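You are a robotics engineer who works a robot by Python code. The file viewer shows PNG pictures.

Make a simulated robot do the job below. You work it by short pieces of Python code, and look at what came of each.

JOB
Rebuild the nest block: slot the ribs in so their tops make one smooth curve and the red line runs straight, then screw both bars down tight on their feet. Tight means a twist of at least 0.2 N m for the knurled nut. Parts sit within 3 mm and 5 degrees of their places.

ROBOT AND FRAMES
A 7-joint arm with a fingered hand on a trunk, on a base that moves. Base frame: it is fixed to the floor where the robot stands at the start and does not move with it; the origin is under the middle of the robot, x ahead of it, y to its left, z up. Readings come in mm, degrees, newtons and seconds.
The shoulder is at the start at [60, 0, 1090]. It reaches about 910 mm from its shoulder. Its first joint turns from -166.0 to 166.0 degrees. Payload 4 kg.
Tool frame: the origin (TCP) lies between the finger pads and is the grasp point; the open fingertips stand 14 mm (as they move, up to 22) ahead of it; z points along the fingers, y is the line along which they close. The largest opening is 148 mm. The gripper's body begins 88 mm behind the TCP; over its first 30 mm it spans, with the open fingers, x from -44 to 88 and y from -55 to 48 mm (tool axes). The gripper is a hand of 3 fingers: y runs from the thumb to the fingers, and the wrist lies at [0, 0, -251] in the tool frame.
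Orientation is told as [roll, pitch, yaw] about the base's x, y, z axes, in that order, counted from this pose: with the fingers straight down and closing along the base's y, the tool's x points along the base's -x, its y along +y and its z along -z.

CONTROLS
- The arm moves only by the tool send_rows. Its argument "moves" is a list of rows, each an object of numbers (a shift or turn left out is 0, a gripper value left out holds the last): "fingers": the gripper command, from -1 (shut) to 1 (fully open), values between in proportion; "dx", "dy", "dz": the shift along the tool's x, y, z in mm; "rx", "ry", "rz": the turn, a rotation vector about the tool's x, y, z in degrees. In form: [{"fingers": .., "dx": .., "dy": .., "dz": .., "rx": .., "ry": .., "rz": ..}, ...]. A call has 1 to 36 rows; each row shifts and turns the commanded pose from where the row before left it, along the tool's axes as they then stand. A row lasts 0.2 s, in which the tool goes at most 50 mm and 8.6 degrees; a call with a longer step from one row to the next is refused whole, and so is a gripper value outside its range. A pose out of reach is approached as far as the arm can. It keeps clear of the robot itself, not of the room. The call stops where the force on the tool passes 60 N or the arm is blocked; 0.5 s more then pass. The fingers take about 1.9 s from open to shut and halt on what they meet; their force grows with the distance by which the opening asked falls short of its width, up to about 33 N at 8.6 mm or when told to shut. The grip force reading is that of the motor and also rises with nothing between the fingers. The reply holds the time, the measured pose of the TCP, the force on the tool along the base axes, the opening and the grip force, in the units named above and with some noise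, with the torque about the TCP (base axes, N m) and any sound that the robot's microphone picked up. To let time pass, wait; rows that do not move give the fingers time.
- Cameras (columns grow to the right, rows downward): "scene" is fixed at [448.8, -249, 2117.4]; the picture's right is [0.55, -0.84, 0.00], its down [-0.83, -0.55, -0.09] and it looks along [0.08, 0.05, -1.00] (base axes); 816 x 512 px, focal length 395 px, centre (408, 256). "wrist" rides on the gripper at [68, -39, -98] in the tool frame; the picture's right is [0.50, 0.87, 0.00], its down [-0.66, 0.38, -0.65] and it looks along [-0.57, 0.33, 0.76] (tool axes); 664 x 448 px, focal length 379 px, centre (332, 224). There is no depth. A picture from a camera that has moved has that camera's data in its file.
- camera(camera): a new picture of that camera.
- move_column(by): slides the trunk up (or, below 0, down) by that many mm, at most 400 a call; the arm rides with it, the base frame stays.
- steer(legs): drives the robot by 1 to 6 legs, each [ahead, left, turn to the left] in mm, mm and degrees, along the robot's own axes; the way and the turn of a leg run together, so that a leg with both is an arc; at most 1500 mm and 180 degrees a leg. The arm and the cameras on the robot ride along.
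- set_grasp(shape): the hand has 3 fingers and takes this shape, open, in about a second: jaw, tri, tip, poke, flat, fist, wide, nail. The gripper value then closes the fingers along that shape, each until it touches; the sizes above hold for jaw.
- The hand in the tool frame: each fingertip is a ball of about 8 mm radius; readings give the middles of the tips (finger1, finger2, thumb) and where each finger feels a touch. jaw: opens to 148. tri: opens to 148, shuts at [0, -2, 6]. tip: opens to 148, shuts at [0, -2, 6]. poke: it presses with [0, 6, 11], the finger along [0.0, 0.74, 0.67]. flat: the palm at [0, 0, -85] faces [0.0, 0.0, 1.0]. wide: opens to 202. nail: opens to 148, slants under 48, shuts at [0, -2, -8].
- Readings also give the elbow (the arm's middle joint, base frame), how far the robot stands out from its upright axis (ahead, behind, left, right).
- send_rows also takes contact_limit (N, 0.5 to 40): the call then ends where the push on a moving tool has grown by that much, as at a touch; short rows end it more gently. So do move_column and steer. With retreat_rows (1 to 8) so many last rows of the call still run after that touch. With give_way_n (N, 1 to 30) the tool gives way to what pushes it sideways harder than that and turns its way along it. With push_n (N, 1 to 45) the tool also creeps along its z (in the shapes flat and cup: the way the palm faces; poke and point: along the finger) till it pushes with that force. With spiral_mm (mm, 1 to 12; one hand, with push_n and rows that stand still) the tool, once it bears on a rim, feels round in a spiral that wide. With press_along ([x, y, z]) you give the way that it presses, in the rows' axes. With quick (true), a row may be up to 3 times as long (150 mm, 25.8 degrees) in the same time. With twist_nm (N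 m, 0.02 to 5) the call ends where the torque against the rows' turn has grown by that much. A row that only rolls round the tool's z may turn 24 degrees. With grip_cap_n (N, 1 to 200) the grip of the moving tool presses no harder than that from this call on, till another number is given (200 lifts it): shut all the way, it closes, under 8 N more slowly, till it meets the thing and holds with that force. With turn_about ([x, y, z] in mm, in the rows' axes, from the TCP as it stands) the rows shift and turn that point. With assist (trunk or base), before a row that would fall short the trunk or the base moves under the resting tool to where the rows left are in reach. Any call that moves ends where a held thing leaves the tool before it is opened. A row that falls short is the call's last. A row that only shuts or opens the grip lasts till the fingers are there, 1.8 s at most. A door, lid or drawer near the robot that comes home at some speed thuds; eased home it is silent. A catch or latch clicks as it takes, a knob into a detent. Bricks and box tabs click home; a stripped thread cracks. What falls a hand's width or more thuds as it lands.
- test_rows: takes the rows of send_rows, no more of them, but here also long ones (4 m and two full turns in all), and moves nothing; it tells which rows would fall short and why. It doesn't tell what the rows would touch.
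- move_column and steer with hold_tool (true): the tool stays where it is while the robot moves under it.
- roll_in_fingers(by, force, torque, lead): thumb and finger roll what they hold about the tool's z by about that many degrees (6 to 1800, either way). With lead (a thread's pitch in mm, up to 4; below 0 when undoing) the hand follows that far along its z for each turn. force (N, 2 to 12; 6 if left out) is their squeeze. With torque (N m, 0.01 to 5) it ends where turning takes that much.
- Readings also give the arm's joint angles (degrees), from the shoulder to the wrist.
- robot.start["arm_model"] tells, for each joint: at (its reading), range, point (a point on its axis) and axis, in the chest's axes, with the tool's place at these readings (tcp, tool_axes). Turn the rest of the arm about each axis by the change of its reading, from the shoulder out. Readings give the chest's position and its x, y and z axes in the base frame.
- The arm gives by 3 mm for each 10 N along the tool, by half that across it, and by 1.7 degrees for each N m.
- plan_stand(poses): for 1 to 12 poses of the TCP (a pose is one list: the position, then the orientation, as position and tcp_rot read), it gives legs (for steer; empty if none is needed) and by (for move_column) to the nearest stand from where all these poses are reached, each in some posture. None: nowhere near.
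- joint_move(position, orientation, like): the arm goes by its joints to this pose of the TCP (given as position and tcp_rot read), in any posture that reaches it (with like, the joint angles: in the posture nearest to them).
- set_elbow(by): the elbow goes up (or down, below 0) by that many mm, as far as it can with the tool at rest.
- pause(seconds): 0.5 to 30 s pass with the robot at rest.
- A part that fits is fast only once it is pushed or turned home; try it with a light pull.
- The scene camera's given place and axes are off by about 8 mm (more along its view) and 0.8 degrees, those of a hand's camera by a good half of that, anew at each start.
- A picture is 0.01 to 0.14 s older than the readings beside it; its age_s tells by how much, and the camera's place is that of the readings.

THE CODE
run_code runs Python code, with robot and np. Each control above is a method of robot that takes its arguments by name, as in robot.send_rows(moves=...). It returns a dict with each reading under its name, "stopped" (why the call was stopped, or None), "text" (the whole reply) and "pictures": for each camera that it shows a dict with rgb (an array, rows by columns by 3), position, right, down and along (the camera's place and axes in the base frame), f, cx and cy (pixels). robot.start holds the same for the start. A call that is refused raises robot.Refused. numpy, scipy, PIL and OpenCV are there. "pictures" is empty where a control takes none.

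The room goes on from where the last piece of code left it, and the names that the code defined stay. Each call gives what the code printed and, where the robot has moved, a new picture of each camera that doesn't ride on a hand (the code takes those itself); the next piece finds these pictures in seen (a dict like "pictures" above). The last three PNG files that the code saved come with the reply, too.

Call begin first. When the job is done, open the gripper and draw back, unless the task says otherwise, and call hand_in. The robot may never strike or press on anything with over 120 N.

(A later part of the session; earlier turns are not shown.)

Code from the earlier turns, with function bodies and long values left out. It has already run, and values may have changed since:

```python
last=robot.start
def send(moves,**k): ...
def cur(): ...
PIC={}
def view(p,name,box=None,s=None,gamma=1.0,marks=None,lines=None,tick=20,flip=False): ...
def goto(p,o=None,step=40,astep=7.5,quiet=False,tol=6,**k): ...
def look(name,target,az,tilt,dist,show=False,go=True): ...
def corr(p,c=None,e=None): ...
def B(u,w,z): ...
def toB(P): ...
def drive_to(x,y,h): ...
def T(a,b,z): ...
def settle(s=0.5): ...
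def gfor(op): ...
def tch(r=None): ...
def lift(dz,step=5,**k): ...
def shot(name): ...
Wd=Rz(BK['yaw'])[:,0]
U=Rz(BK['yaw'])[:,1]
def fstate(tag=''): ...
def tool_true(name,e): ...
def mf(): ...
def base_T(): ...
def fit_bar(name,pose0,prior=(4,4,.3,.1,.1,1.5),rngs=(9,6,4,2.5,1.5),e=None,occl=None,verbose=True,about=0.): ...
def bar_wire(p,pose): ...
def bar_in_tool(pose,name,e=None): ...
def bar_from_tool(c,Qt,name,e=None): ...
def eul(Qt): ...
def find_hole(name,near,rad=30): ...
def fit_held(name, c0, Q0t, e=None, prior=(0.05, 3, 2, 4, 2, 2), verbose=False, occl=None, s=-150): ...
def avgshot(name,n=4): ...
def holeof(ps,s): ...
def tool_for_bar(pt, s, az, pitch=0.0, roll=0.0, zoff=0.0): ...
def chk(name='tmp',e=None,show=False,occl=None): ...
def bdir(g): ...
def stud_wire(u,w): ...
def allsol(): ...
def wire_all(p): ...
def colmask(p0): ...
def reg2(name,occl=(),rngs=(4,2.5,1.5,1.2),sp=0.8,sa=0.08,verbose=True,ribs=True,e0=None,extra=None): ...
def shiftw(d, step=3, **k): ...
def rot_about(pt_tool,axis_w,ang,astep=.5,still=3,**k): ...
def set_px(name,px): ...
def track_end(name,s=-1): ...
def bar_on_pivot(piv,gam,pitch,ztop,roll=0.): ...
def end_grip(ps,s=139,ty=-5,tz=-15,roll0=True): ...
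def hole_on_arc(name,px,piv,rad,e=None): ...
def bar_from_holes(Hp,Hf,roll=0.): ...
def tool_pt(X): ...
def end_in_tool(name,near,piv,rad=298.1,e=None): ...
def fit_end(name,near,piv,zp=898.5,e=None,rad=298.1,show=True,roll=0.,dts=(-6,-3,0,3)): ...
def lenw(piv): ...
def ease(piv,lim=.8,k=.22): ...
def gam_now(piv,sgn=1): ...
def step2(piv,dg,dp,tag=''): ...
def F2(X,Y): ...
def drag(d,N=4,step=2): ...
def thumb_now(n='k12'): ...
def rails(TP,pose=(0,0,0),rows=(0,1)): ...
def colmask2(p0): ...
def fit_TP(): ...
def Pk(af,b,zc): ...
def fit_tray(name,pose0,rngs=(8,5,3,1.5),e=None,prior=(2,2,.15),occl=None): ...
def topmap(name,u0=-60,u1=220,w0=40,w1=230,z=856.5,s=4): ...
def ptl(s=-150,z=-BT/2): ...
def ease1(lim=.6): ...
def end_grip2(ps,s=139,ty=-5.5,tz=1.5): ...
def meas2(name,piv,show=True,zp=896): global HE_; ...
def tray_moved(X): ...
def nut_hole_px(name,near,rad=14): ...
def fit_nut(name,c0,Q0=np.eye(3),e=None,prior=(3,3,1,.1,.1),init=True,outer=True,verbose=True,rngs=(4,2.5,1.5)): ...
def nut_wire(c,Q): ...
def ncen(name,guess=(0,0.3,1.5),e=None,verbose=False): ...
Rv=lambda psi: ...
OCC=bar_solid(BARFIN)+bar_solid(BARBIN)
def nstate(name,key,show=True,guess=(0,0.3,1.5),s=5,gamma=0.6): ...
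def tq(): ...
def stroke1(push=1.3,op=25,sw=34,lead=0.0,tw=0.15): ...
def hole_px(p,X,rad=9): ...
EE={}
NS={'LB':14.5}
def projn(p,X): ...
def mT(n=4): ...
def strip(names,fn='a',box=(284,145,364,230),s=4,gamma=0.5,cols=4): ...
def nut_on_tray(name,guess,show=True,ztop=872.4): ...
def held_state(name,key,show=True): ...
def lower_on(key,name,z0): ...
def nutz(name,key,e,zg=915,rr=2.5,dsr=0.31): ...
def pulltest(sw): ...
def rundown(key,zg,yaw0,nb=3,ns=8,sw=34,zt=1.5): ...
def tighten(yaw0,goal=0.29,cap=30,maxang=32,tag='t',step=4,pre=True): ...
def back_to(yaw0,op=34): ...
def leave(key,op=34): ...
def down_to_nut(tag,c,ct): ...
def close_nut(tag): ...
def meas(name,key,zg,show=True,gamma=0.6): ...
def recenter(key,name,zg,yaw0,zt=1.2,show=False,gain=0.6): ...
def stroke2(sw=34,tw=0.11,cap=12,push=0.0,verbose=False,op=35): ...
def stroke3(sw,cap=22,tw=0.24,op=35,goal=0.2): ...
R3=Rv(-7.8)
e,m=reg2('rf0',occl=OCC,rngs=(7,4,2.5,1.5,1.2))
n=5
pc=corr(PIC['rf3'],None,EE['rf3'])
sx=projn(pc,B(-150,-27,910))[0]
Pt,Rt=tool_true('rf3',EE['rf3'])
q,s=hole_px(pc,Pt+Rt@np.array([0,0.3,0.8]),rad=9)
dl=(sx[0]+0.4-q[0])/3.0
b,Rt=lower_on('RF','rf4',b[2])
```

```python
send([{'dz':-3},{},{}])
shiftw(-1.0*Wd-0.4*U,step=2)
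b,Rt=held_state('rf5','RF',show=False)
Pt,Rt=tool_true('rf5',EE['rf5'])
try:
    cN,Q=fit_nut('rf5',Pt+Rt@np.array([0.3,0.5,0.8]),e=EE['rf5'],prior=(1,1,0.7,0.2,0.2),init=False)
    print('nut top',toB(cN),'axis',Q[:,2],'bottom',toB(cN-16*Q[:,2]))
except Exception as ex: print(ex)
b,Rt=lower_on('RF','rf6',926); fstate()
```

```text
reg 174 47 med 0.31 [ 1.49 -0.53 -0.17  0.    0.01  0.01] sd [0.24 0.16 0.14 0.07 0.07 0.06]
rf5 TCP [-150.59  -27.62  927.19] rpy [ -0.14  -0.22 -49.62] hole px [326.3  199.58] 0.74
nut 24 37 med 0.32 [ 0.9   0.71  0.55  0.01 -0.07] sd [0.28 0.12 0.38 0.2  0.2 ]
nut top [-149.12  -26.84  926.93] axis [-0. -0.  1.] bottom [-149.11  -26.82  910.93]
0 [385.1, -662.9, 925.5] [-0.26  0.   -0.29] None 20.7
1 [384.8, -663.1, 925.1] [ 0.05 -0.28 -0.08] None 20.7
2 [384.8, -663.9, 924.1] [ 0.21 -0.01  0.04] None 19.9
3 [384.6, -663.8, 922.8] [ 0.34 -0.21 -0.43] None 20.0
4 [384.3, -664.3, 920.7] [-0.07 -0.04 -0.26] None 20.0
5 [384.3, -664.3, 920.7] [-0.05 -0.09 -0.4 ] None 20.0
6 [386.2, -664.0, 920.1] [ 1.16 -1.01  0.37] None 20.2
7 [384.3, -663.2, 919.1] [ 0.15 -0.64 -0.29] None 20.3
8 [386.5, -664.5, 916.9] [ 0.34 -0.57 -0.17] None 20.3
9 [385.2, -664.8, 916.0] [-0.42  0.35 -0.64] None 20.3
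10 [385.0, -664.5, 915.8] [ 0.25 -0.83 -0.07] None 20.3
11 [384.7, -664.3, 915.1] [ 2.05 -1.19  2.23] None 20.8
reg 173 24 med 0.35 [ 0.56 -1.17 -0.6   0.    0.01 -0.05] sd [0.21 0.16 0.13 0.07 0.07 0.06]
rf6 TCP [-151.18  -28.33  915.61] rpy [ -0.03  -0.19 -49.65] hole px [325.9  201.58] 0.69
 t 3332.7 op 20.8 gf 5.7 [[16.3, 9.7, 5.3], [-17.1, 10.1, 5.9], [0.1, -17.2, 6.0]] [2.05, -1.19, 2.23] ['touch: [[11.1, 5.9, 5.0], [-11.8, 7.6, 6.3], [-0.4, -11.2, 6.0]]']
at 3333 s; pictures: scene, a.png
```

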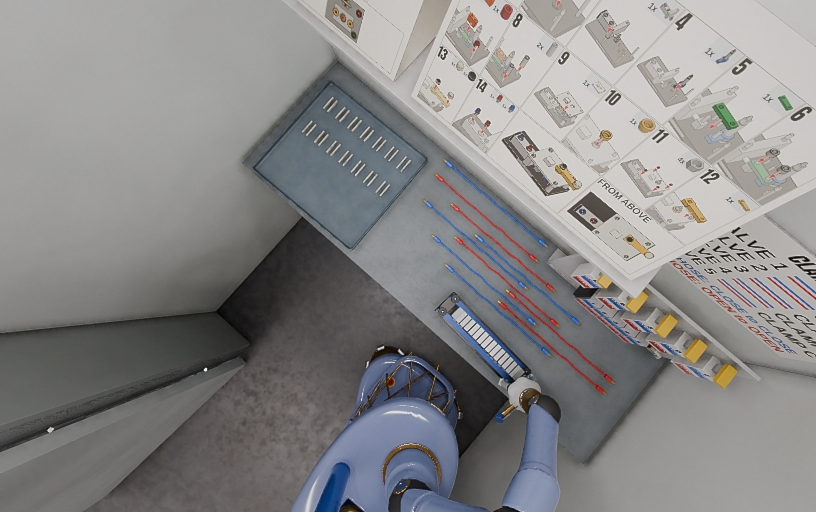

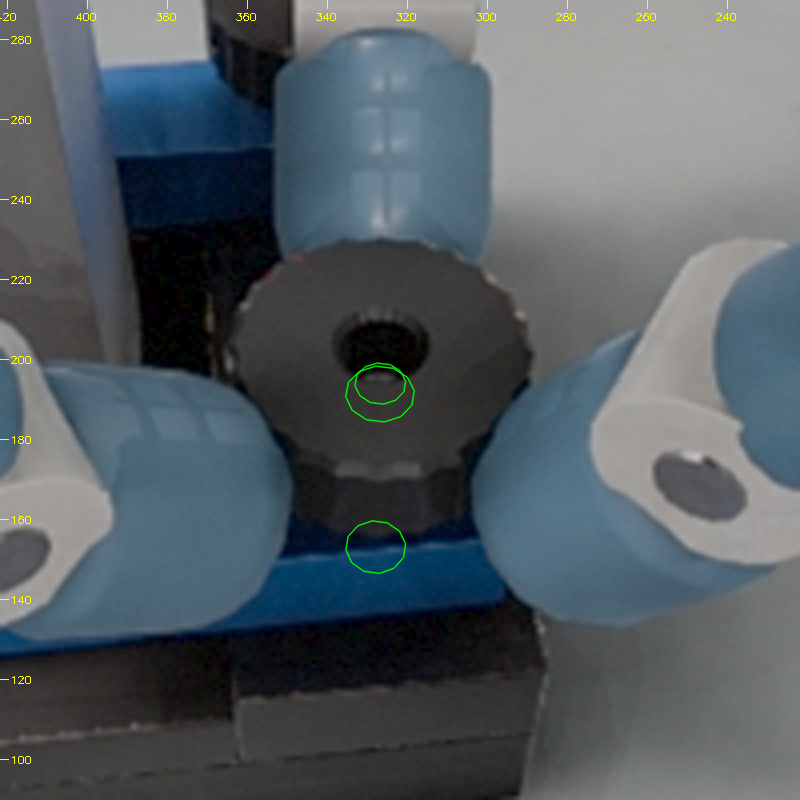

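```python
send([{'fingers':gfor(34)},{},{},{}],grip_cap_n=10); fstate('open')
send([{'dz':-2.2},{},{}]); shiftw(0.7*U+0.8*Wd,step=2); fstate()
r=send([{'rz':-3.5}]*4+[{},{},{}],contact_limit=2.5)
print(last['stopped'],last['tcp_rot']); fstate()
b,Rt,z=meas('rf7','RF',916,show=False)
view(PIC['rf7'],'b',box=(130,90,530,400),s=3,flip=True,gamma=0.7)
strip(['lf4','rb8','rf6','rf7'],cols=2,s=4,box=(274,135,374,240))
```

```text
open t 3334.5 op 34.1 gf 0.0 [[21.8, 12.7, 4.8], [-21.5, 12.6, 5.1], [0.2, -25.4, 6.2]] [0.56, -0.41, 0.77] []
 t 3336.1 op 34.1 gf 0.1 [[21.8, 12.7, 4.8], [-21.5, 12.6, 5.1], [0.2, -25.4, 6.2]] [0.05, 0.21, 0.24] []
None [0.5, 0.0, -35.4]
 t 3337.7 op 34.1 gf 0.1 [[21.8, 12.7, 4.8], [-21.5, 12.6, 5.1], [0.2, -25.4, 6.2]] [0.13, 0.01, 0.11] []
rf7 TCP [-150.48  -25.96  916.97] rpy [  0.43   0.11 -35.37] nut top 916.20 (guess 916.00) res -0.30 score 0.56 e [0.84 0.59 1.02]
at 3338 s; pictures: scene, b.png, a.png
```

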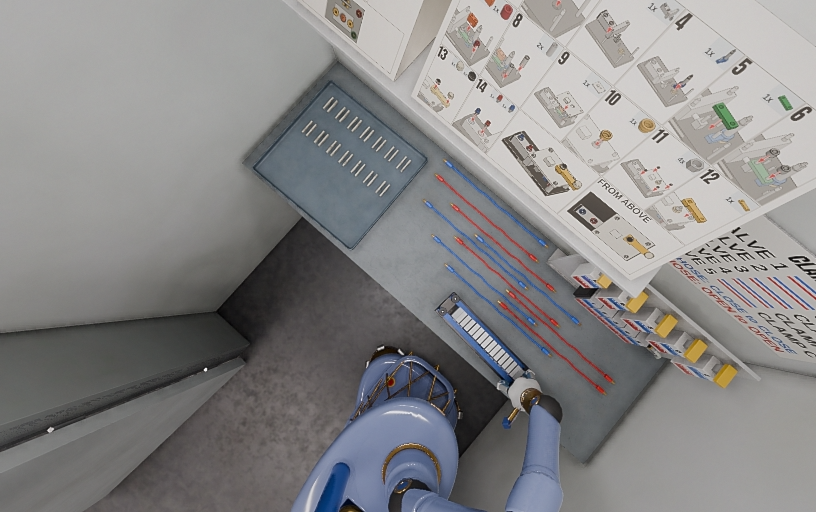

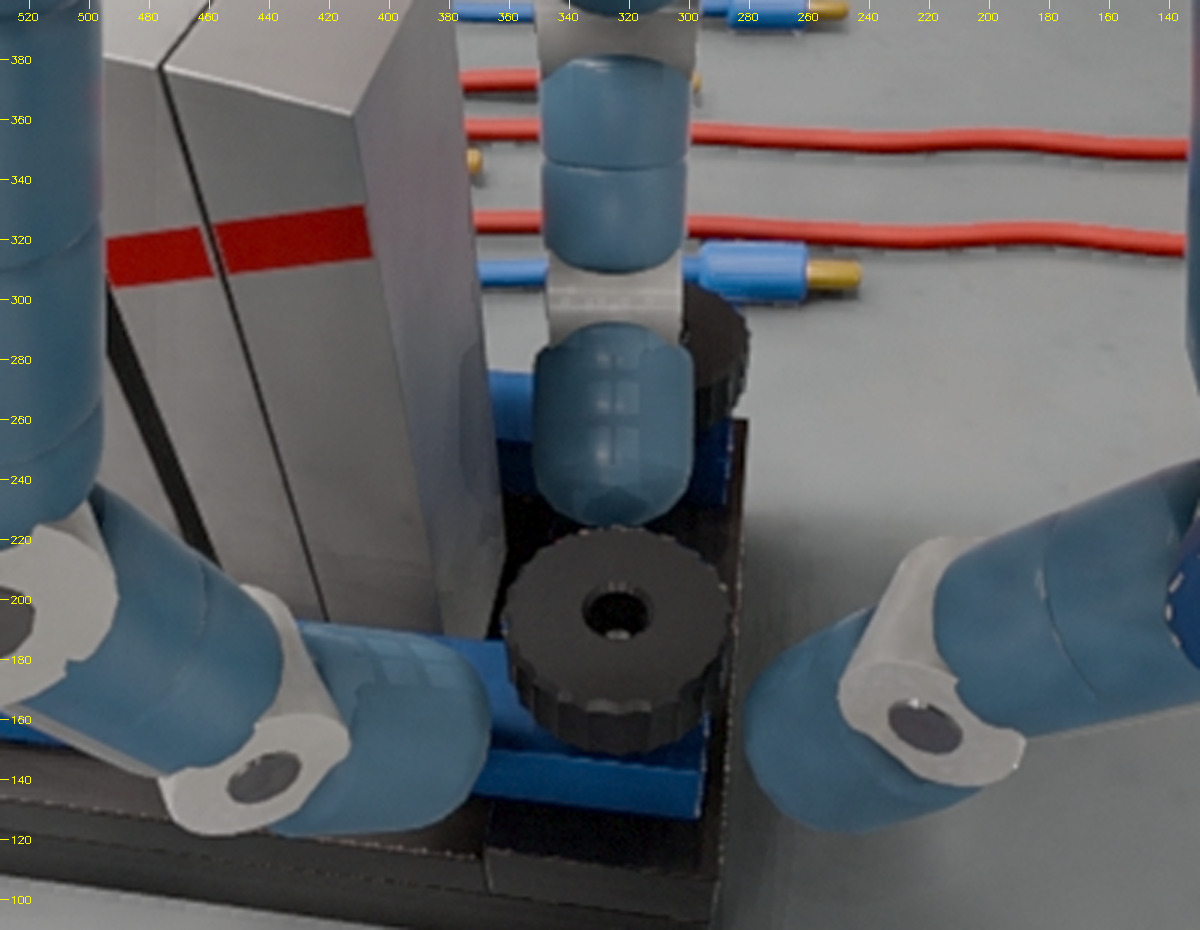

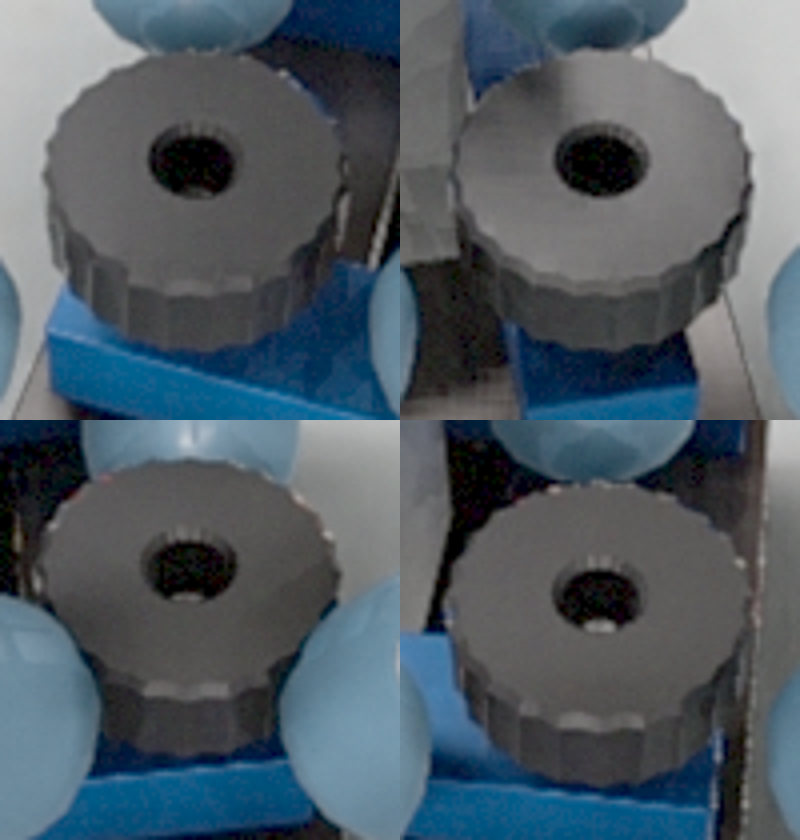

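```python
shiftw(0.2*U-0.6*Wd+np.array([0,0,0.3]),step=2)
send([{'rz':-1.4},{},{}])
send([{'fingers':-1},{},{},{}],grip_cap_n=10); fstate('closed')
send([{'dz':1.7}]+[{'rz':3.625}]*8+[{},{},{}],twist_nm=0.11); print(last['stopped'],last['tcp_rot'],tq()); fstate()
shot('rf8'); view(PIC['rf8'],'b',box=(130,90,600,440),s=2,flip=True,gamma=0.7)
st=last['stopped']
send([{'fingers':gfor(34)},{},{}]); fstate('open')
if not st and not tch():
    send([{'dz':-1.7},{'rz':-14.5},{'rz':-14.5},{}]); NS['RF']=1
    for i in range(9):
        st=stroke2(29,push=1.7,verbose=True,op=34,cap=10); NS['RF']+=1
        if st: break
    if not st:
        zg=recenter('RF','rf9',915.3,-34,zt=1.2,show=True)
        pz=pulltest(29)
```

```text
closed t 3340.8 op 20.3 gf 7.0 [[14.6, 7.8, 5.9], [-16.6, 10.0, 5.5], [-0.2, -17.6, 6.4]] [-0.21, -0.29, 0.23] ['touch: [[10.1, 7.0, 5.8], [-11.8, 6.6, 5.5], [-0.8, -12.8, 6.7]]']
None [0.0, 0.0, -62.8] [0.0, 0.0, 0.04]
 t 3343.3 op 20.5 gf 10.0 [[14.5, 9.0, 5.2], [-15.9, 10.2, 6.2], [-0.2, -17.6, 6.4]] [-1.5, 2.36, 3.04] ['touch: [[9.9, 6.9, 4.9], [-12.7, 5.9, 6.6], [-0.1, -13.0, 6.1]]']
open t 3345.3 op 33.8 gf 0.1 [[21.0, 13.8, 5.4], [-22.2, 11.5, 6.3], [-0.4, -24.6, 6.6]] [-0.13, 0.17, 0.86] []
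  grip (10.5, 1) turn 29.1 None F [0.4, -3.7, -0.4] Tz 0.06 gf 9.7
  grip (9.7, 1) turn 29.1 None F [0.8, -1.6, 3.8] Tz 0.06 gf 9.7
  grip (7.7, 1) turn 28.7 None F [-3.0, 0.6, 3.0] Tz 0.01 gf 10.1
  grip (7.0, 1) turn 28.8 None F [2.6, -0.8, 2.6] Tz 0.02 gf 9.9
  grip (6.9, 1) turn 29.3 None F [2.7, -1.0, 0.8] Tz 0.03 gf 10.1
  grip (6.7, 1) turn 29.2 None F [1.7, -1.7, 1.5] Tz 0.03 gf 7.5
  grip (7.1, 1) turn 29.1 None F [1.8, 1.9, 0.9] Tz 0.00 gf 9.7
  grip (9.8, 1) turn 29.3 None F [-0.8, -0.7, 2.8] Tz 0.02 gf 10.0
  grip (7.1, 1) turn 28.9 None F [-0.7, 2.4, 3.2] Tz 0.02 gf 9.9
rf9 TCP [-150.09  -27.31  916.87] rpy [  0.05  -0.03 -33.74] nut top 915.50 (guess 915.30) res -0.30 score 0.54 e [ 1.8  -0.18  0.3 ]
pull [-0.23 -0.45  0.32] [-0.09 -0.12 -4.83] [-1.09  0.05  0.24]
at 3400 s; pictures: scene, b.png, a.png
```

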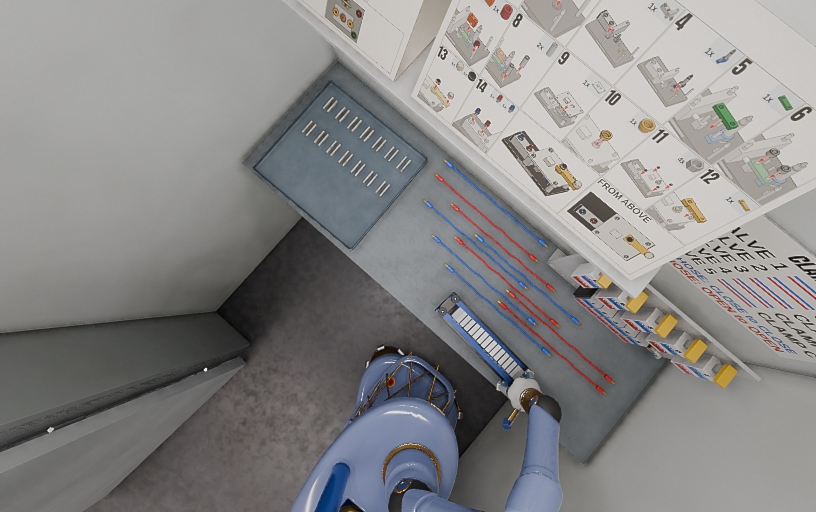

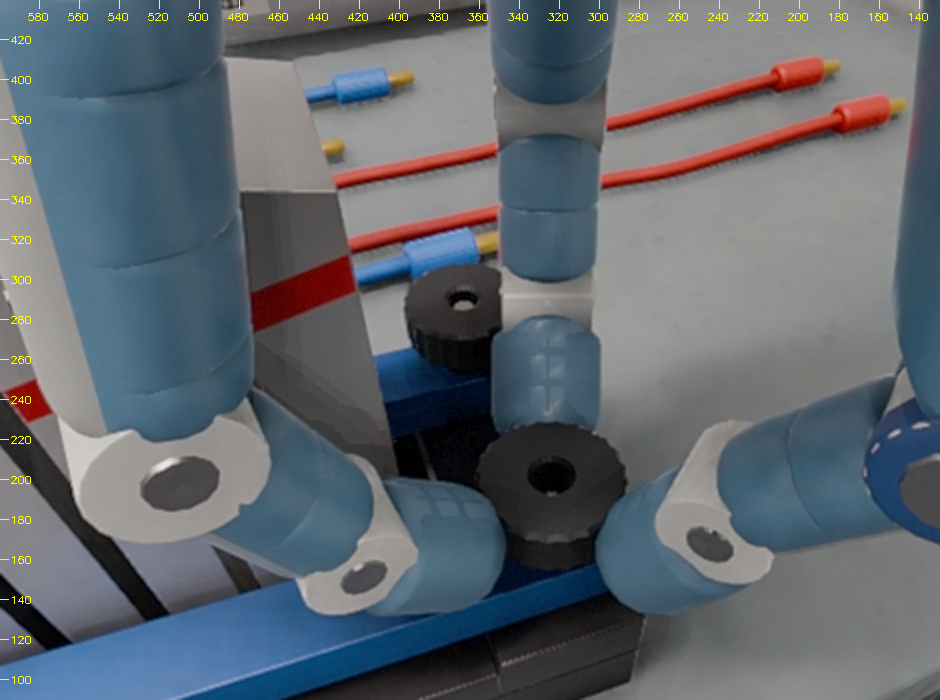

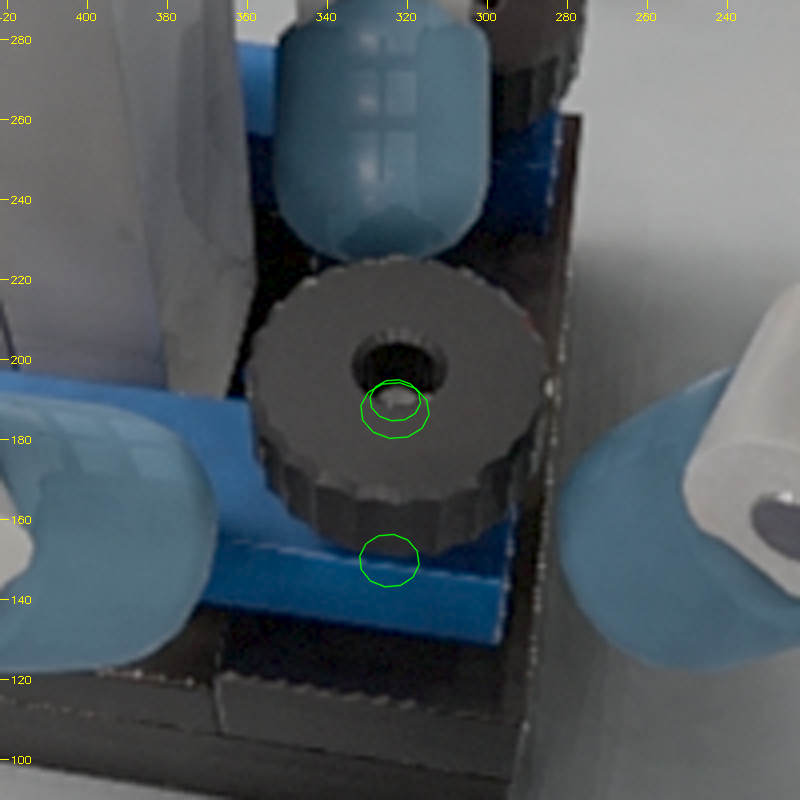

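```python
def rundown(key,zg,yaw0,nb=3,ns=8,sw=34,zt=1.5,op=35):
    for b in range(nb):
        for i in range(ns):
            st=stroke2(sw,verbose=(i==0),op=op); NS[key]=NS.get(key,0)+1
            if st: print('stopped after',NS[key],st); return zg-i*sw/360,st
        zg=recenter(key,key+'_%d'%NS[key],zg-ns*sw/360,yaw0,zt=zt,show=(b==nb-1))
    return zg,None
zg,st=rundown('RF',zg,-34,nb=5,sw=29,zt=1.4,op=34); print(zg,st); fstate()
```

```text
grip (9.7, 1) turn 28.9 None F [-0.2, 0.1, 0.4] Tz 0.02 gf 8.3
RF_18 TCP [-149.58  -26.63  917.  ] rpy [  0.12   0.18 -33.62] nut top 914.66 (guess 914.76) res -0.30 score 0.65 e [ 1.59 -1.4   0.44]
  grip (9.1, 1) turn 28.9 None F [-0.4, 0.0, 0.4] Tz 0.02 gf 12.5
RF_26 TCP [-151.21  -29.21  916.55] rpy [  0.05   0.19 -33.92] nut top 914.06 (guess 914.06) res -0.30 score 0.51 e [-0.18 -1.7  -0.36]
  grip (7.9, 1) turn 29.3 None F [-0.8, -0.3, 0.6] Tz 0.04 gf 8.4
RF_34 TCP [-149.8   -27.09  916.27] rpy [  0.16   0.01 -34.42] nut top 913.12 (guess 913.42) res -0.30 score 0.69 e [ 0.99 -1.6  -0.33]
  grip (12.1, 1) turn 28.8 None F [-1.0, -1.9, -0.3] Tz 0.04 gf 12.1
  grip (10.2, 1) turn 29.1 None F [-0.9, 0.1, -0.9] Tz 0.09 gf 11.4
  grip (11.6, 1) turn 29.1 None F [0.5, -1.9, -0.2] Tz 0.08 gf 11.8
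  grip (7.9, 1) turn 29.0 None F [-0.3, 1.0, 1.4] Tz 0.10 gf 11.7
RF_42 TCP [-150.59  -25.48  914.86] rpy [  0.03   0.14 -33.69] nut top 913.02 (guess 912.62) res -0.30 score 0.66 e [ 1.01 -1.17 -0.  ]
  grip (8.8, 1) turn 29.2 None F [-0.2, 0.5, 0.5] Tz 0.05 gf 12.2
  grip (8.4, 1) turn 28.8 None F [-0.1, -2.5, 0.1] Tz 0.09 gf 11.8
  grip (8.5, 1) turn 28.5 None F [1.0, -2.2, 0.9] Tz 0.09 gf 12.3
  grip (11.9, 1) turn 28.8 None F [0.7, -2.0, 0.8] Tz 0.09 gf 12.4
  grip (8.5, 1) turn 29.0 stopped in row 6: the torque grew by the amount asked; the commanded pose is now the measured one F [2.3, 2.5, -0.2] Tz 0.16 gf 12.4
stopped after 47 stopped in row 6: the torque grew by the amount asked; the commanded pose is now the measured one
912.5000000000001 stopped in row 6: the torque grew by the amount asked; the commanded pose is now the measured one
 t 3585.2 op 22.5 gf 12.4 [[13.0, 7.7, 5.0], [-14.8, 10.3, 5.8], [0.4, -20.4, 5.0]] [2.57, 2.14, 0.05] ['touch: [[8.2, 5.4, 4.9], [-12.5, 5.3, 5.7], [-1.2, -14.5, 4.6]]']
at 3585 s; pictures: scene
```

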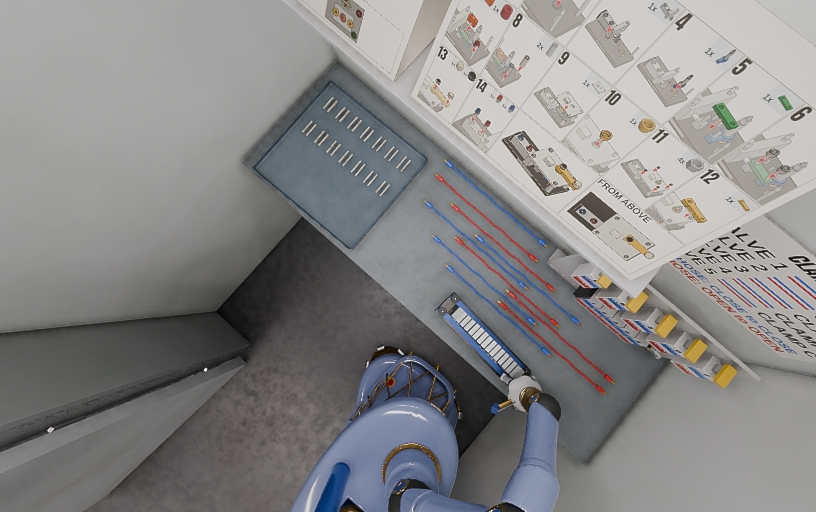

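```python
back_to(-34,op=34)
zg=recenter('RF','rf10',912.6,-34,zt=1.0)
for k in range(2):
    for i in range(5):
        st=stroke3(29,cap=24,op=34,goal=0.165,tw=0.24); NS['RF']+=1
        if st: break
    if st: break
    zg=recenter('RF','rf11_%d'%k,zg-0.3,-34,zt=0.9,show=True)
```

```text
rf10 TCP [-149.16  -26.62  914.87] rpy [  0.51   0.27 -33.84] nut top 912.30 (guess 912.60) res -0.30 score 0.64 e [ 0.87 -0.23  1.25]
  turn 28.7 Tz 0.110 F [ 1.2  -2.21 -0.35] gf 23.6 
  turn 28.4 Tz 0.128 F [ 0.23 -0.26  0.58] gf 23.7 
  turn 28.4 Tz 0.102 F [5.5  4.22 0.25] gf 24.0 
  turn 29.0 Tz 0.145 F [-1.13  0.54 -0.31] gf 24.2 
  turn 28.6 Tz 0.163 F [ 1.27 -2.4  -0.09] gf 24.0 
rf11_0 TCP [-149.16  -26.48  913.91] rpy [  0.09   0.4  -33.87] nut top 911.95 (guess 912.15) res -0.30 score 0.59 e [ 1.99 -0.65  0.32]
  turn 28.4 Tz 0.205 F [-0.54  6.17  0.05] gf 23.9
at 3638 s; pictures: scene, a.png
```

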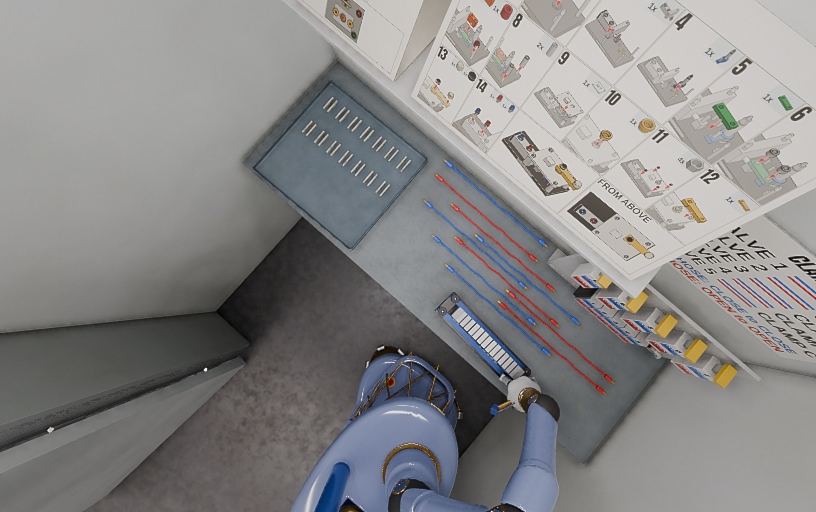

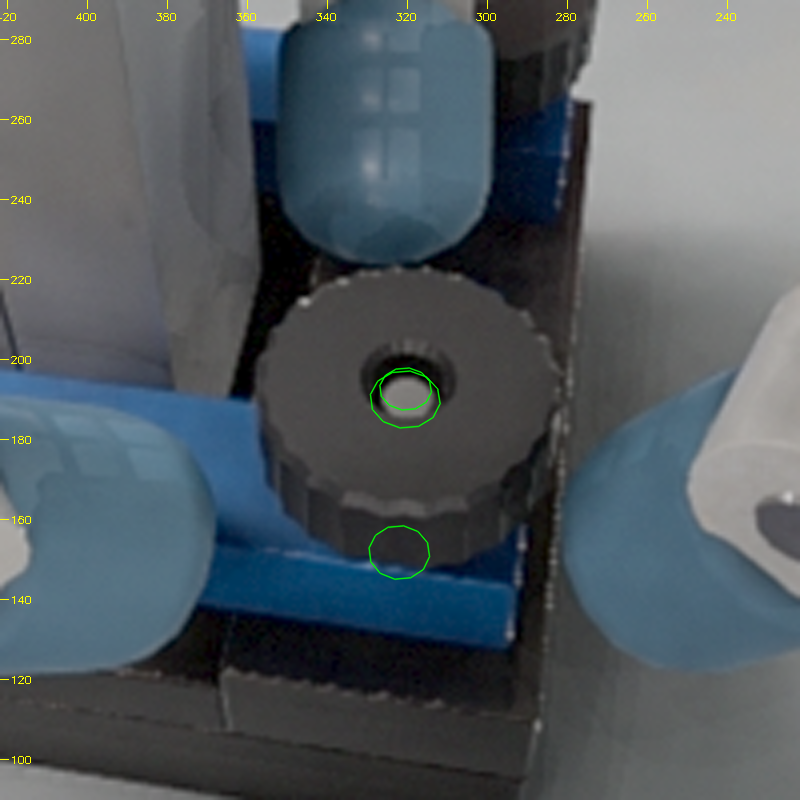

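```python
fstate(); back_to(-34,op=34); fstate()
zg=recenter('RF','rf12',911.9,-34,zt=0.6,show=False)
b,Rt,z=meas('rf13','RF',zg,show=False)
print(tighten(-34,goal=0.29,cap=29,maxang=28,pre=False))
```

```text
t 3638.0 op 21.9 gf 23.9 [[11.8, 9.1, 4.0], [-17.1, 9.8, 5.6], [-0.8, -16.6, 4.8]] [-0.54, 6.17, 0.05] ['touch: [[7.7, 6.9, 4.0], [-13.9, 6.9, 5.7], [-0.2, -12.8, 4.8]]']
 t 3641.3 op 33.3 gf 0.0 [[20.9, 11.9, 5.3], [-21.2, 13.3, 6.2], [-0.5, -25.1, 6.4]] [0.17, 0.04, 0.03] []
rf12 TCP [-149.41  -26.65  913.34] rpy [  0.16   0.28 -34.52] nut top 912.70 (guess 911.90) res -0.30 score 0.58 e [ 1.1  -0.27  0.87]
rf13 TCP [-150.02  -27.61  913.66] rpy [  0.26   0.3  -34.21] nut top 912.10 (guess 912.30) res -0.30 score 0.53 e [ 1.23 -0.12 -0.55]
closed t 3646.0 op 24.6 gf 20.6 [[14.0, 7.7, 5.5], [-16.7, 10.4, 4.8], [0.3, -18.6, 5.3]] [-0.28, 0.68, 0.08] ['touch: [[9.7, 5.9, 5.4], [-12.1, 6.5, 5.0], [-1.6, -13.8, 5.4]]']
Tfree [-0.01  0.    0.01] T0 [-0.   -0.04 -0.01]
-38.3 [ 0.02 -0.03  0.08] 28.8 [-0.27  3.6   0.17] [385.2, -663.3, 912.9] 
-42.1 [0.01 0.01 0.14] 28.9 [-0.42  3.4  -0.06] [386.7, -663.8, 912.6] 
-46.3 [ 0.01 -0.04  0.2 ] 29.1 [ 1.99 -0.14  0.28] [386.7, -664.3, 912.7] 
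-50.3 [ 0.02 -0.03  0.17] 28.6 [ 1.91 -2.57 -0.22] [384.5, -662.6, 912.6] 
-54.3 [ 0.02 -0.04  0.24] 29.4 [ 1.7  -2.79 -0.25] [384.2, -662.8, 912.7] 
-57.6 [ 0.02 -0.02  0.39] 29.3 [-0.25 -2.3   0.75] [385.2, -662.6, 912.8] 
(np.float64(0.3935), np.float64(0.3935))
at 3663 s; pictures: scene, a.png
```

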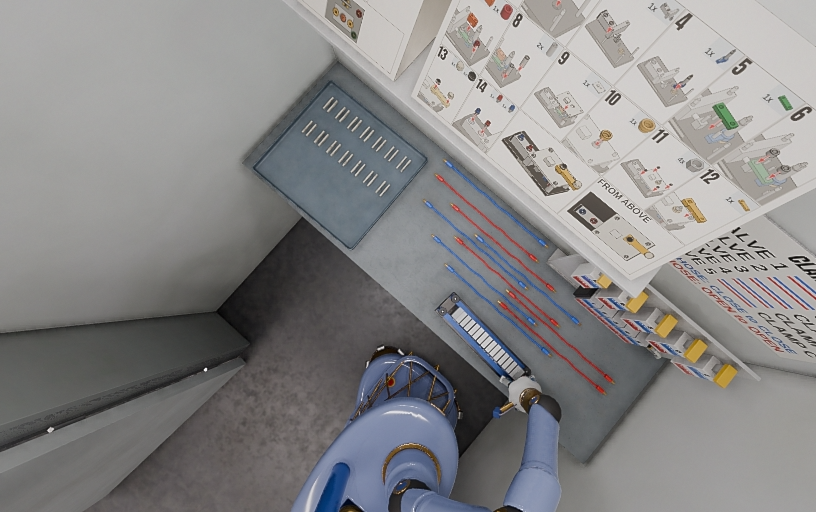

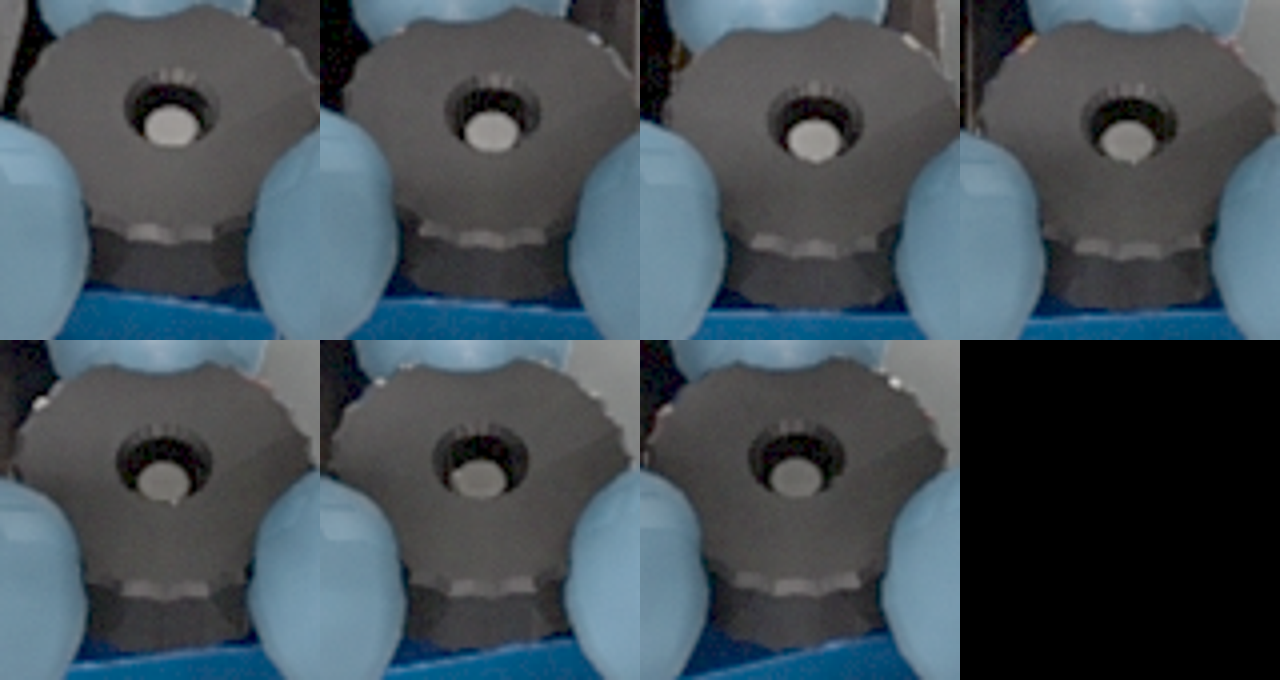

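```python
send([{'rz':-3},{},{}]); print(mT(2))
leave('RF',op=34)
print(cur()[0]); 
import inspect
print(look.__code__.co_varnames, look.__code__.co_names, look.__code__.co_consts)
```

```text
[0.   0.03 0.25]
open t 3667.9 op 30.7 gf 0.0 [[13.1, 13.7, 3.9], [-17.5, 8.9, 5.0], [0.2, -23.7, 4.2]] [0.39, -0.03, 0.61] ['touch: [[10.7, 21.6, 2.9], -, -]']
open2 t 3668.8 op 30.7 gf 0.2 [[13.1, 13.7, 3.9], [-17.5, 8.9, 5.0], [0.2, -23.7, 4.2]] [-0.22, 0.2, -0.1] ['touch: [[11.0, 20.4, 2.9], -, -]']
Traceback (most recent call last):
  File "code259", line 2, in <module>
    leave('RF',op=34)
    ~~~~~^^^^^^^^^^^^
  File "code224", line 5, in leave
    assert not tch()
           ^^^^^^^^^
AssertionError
at 3669 s; pictures: scene
```

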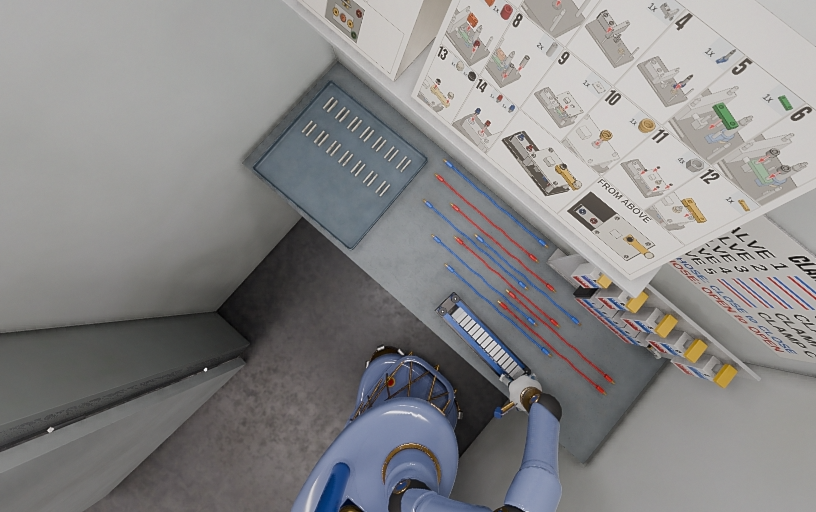

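```python
settle(0.6); fstate(); print(last['text'])
shot('rf14'); view(PIC['rf14'],'a',box=(200,90,620,420),s=3,flip=True,gamma=0.7)
view(PIC['t6'],'b',box=(200,90,620,420),s=3,flip=True,gamma=0.7)
```

```text
t 3669.3 op 31.4 gf 0.1 [[13.1, 13.7, 3.9], [-17.5, 8.9, 5.0], [0.2, -23.7, 4.2]] [-0.66, -0.02, 0.07] ['touch: [[11.0, 21.2, 2.6], -, -]']
t: 3669.3
position: [388.6, -664.4, 911.4]
tcp_rot: [0.4, 0.2, -55.1]
force: [-0.3, 0.2, -0.2]
mean force: [-0.66, -0.02, 0.07]
torque: [-0.02, 0.01, 0.02]
opening: 31.4
gripper_force: 0.1
shape: tip
fingertips: [[13.1, 13.7, 3.9], [-17.5, 8.9, 5.0], [0.2, -23.7, 4.2]]
touch: [[11.0, 21.2, 2.6], -, -]
joint angles: [21.9, 27.3, 8.9, 122.8, -7.3, 30.3, -49.5]
elbow: [201.3, -612.2, 1425.6]
trunk travel left (down, up): [-576.0, 14.0]
robot x, y, heading: [-29.4, -522.4, -6.9]
stands out: [490.0, 329.0, 309.0, 307.0]
chest position: [-25.5, -520.6, 1139.9]
chest axes: [[0.9925, -0.1221, 0.0], [0.1221, 0.9925, 0.0], [0.0, 0.0, 1.0]]
at 3669 s; pictures: scene, a.png, b.png
```

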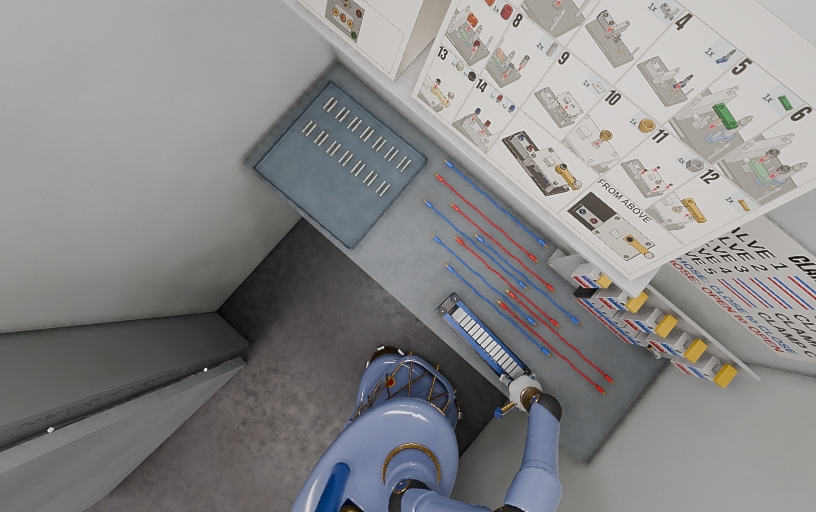

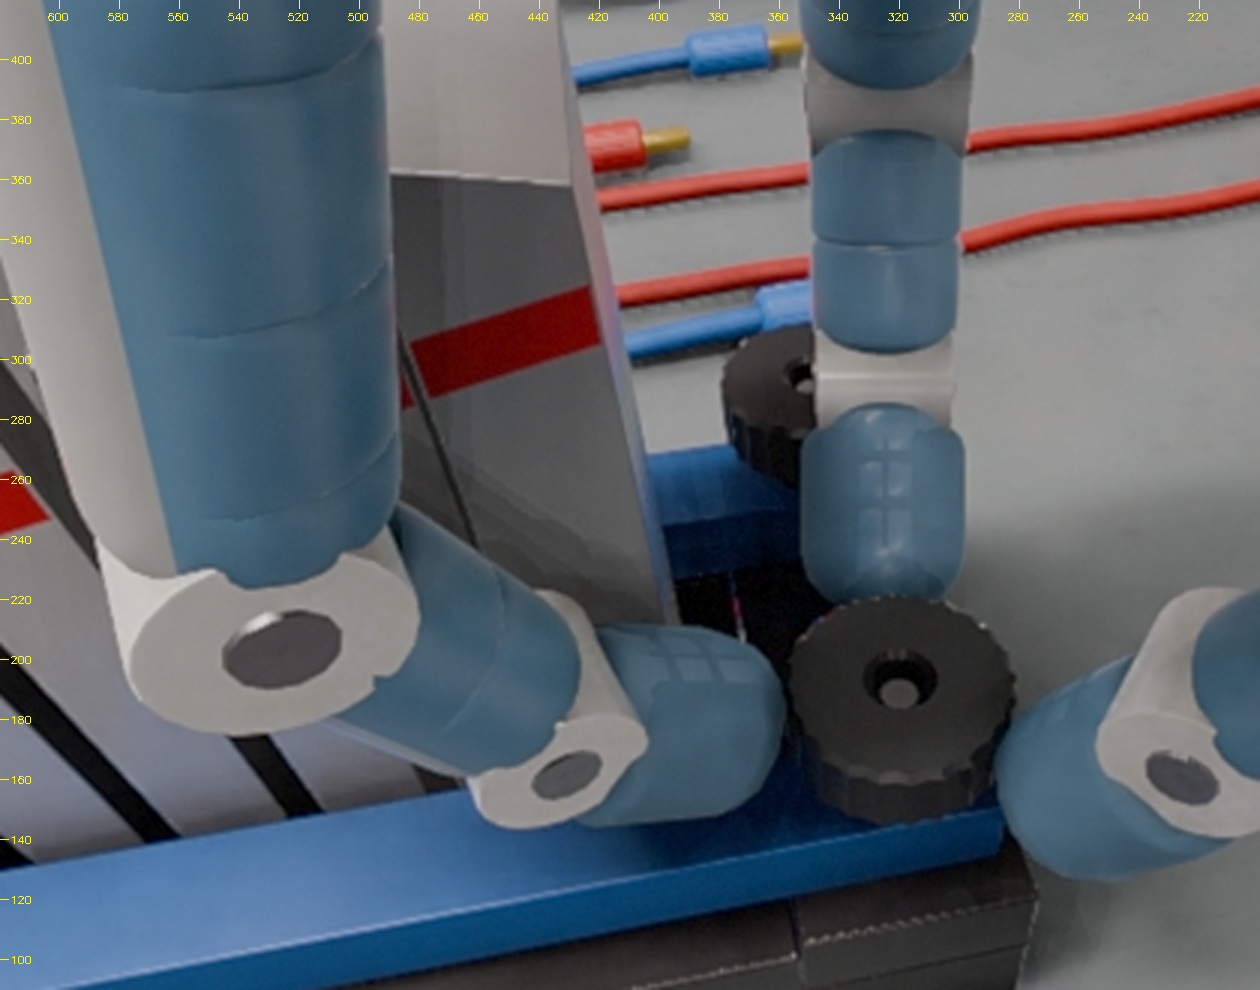

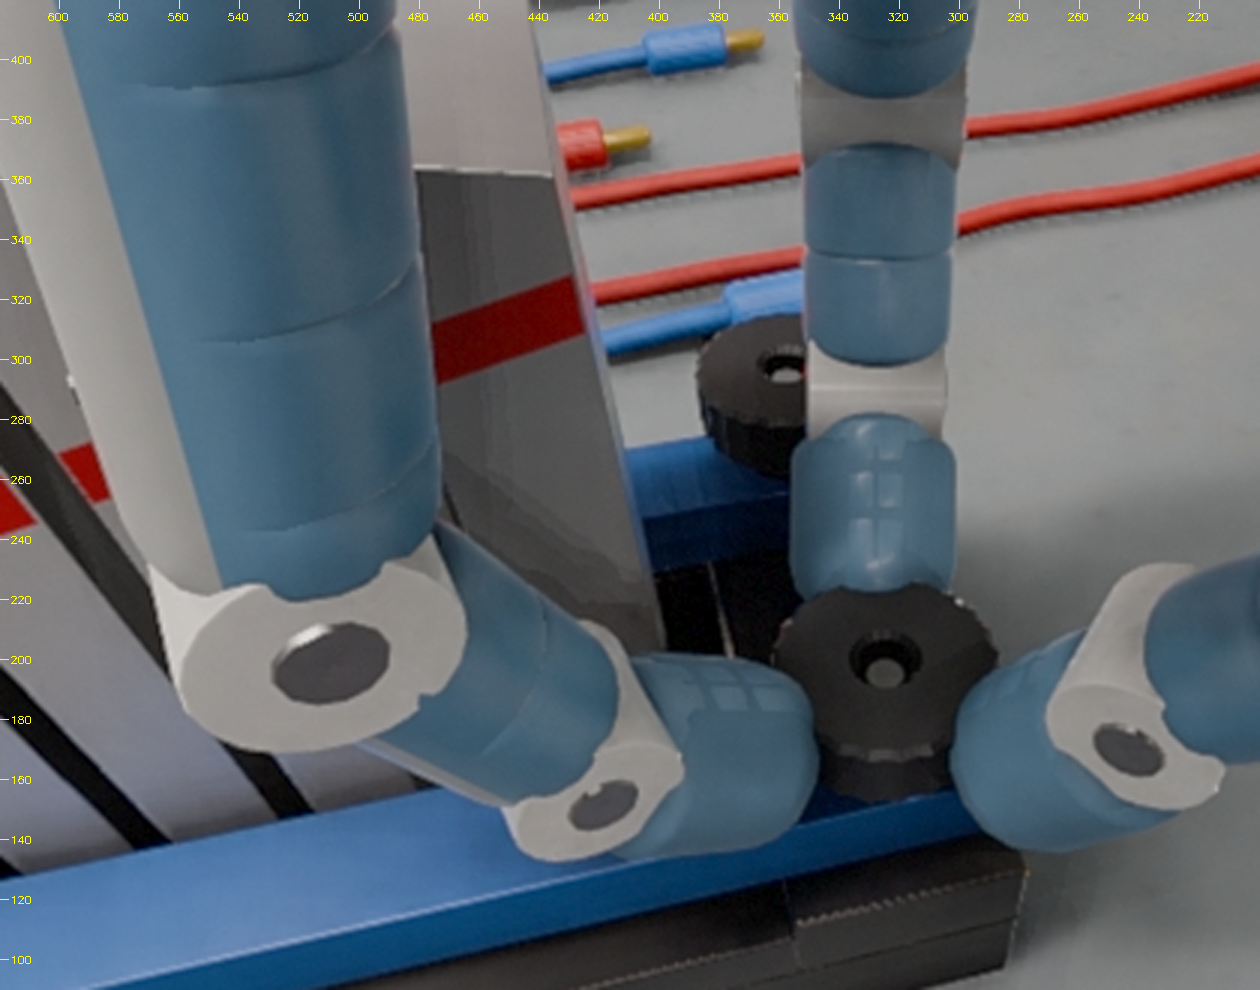

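```python
P,R=cur(); d=R.T@np.array([-2.2,0.3,1.0])
send([{'rz':-2,'dx':d[0]/4,'dy':d[1]/4,'dz':d[2]/4}]*4+[{},{},{}],contact_limit=3); print(last['stopped']); fstate()
send([{'fingers':gfor(37)},{},{},{}]); fstate()
send([{'fingers':gfor(34)},{},{},{}]); fstate()
b,Rt,z=meas('rf15','RF',912,show=True)
```

```text
None
 t 3671.1 op 33.0 gf 0.2 [[15.3, 15.0, 4.6], [-19.4, 9.7, 4.7], [0.2, -23.7, 4.2]] [1.48, -1.02, -0.1] ['touch: [-, [-12.7, 7.8, 4.0], -]']
 t 3672.1 op 35.9 gf 0.2 [[23.8, 14.1, 6.7], [-21.3, 12.9, 6.2], [0.2, -26.4, 5.5]] [0.78, -0.28, -0.14] []
 t 3673.1 op 34.0 gf 0.0 [[21.3, 13.1, 6.2], [-21.3, 12.9, 6.2], [0.5, -25.0, 5.4]] [-0.18, 0.22, 0.18] []
rf15 TCP [-150.66  -29.79  912.82] rpy [  0.19   0.11 -47.57] nut top 912.00 (guess 912.00) res 0.00 score 0.44 e [ 1.38 -0.97  0.52]
at 3673 s; pictures: scene, a.png
```

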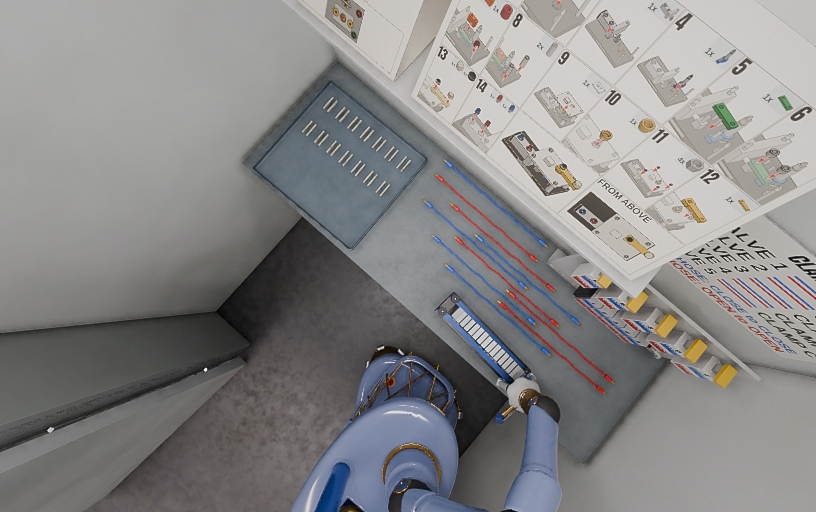

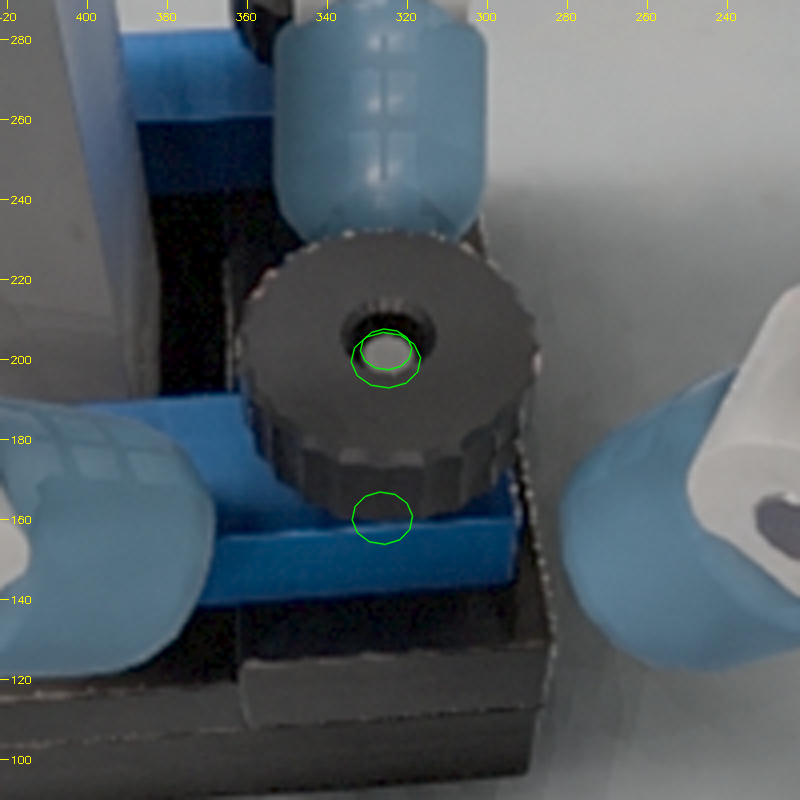

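```python
def proof(key,yaw0,goal=0.28,cap=29,maxang=24,tag='p'):
    Tf=mT(4)
    send([{'fingers':-1},{},{},{},{},{},{},{}],grip_cap_n=cap); T0=mT(3); print('Tfree',Tf,'T0',T0,tch())
    names=[tag+'0']; shot(names[0]); pk=0; ang=0; T_=T0
    while ang<maxang:
        step=3.5 if T_[2]<0.15 else 2.0
        send([{'rz':step/2},{'rz':step/2},{},{}],twist_nm=0.3); st=last['stopped']; f=mf(); ang+=step
        T_=mT(4); print('%.1f'%last['tcp_rot'][2],'Tz %.3f'%T_[2],'F',f,tch(),st or '')
        names.append(tag+'%d'%len(names)); shot(names[-1]); pk=max(pk,T_[2])
        if T_[2]>goal or T_[2]<pk-0.08: break
    strip(names[:1]+names[1:][-7:])
    return T_[2],pk
shiftw(0.4*U+2.0*Wd,step=3)
send([{'rz':-4},{'rz':-4},{'rz':-3.5},{},{}],contact_limit=3)
zg=recenter('RF','rf16',912,-36,zt=0.7)
b,Rt,z=meas('rf17','RF',912,show=False)
print(proof('RF',-36,maxang=20))
```

```text
rf16 TCP [-149.44  -27.28  914.24] rpy [  0.32   0.11 -35.91] nut top 912.30 (guess 912.00) res -0.30 score 0.56 e [ 0.27 -0.71 -0.85]
rf17 TCP [-150.07  -27.46  912.8 ] rpy [  0.3    0.08 -35.95] nut top 912.50 (guess 912.00) res -0.30 score 0.49 e [ 1.13 -0.46  0.19]
Tfree [ 0.    0.02 -0.  ] T0 [ 0.   -0.01  0.03] ['touch: [[9.0, 5.4, 3.8], [-13.4, 6.9, 6.2], [-0.5, -13.2, 5.4]]']
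-39.2 Tz 0.120 F [-1.86  3.57  0.17] ['touch: [[8.9, 6.8, 5.4], [-12.2, 7.0, 4.6], [-0.4, -13.4, 4.0]]'] 
-42.8 Tz 0.125 F [ 0.65  2.73 -0.04] ['touch: [[10.4, 5.2, 5.3], [-12.6, 5.2, 4.5], [-1.2, -13.0, 4.8]]'] 
-46.5 Tz 0.085 F [2.06 2.42 0.01] ['touch: [[11.1, 4.2, 5.2], [-11.3, 6.2, 4.7], [0.5, -12.7, 4.6]]'] 
-49.6 Tz 0.172 F [ 1.49 -1.46  0.16] ['touch: [[11.2, 6.0, 5.1], [-10.8, 6.9, 4.5], [0.2, -13.1, 4.8]]'] 
-51.5 Tz 0.240 F [-0.9  -0.65  0.33] ['touch: [[11.8, 4.7, 5.8], [-11.2, 6.9, 5.1], [-0.6, -12.8, 5.1]]'] 
-53.4 Tz 0.323 F [-0.69 -0.29  0.  ] ['touch: [[11.1, 5.4, 5.3], [-10.3, 7.1, 5.3], [-0.2, -12.8, 4.8]]'] 
(np.float64(0.3225), np.float64(0.3225))
at 3694 s; pictures: scene, a.png
```

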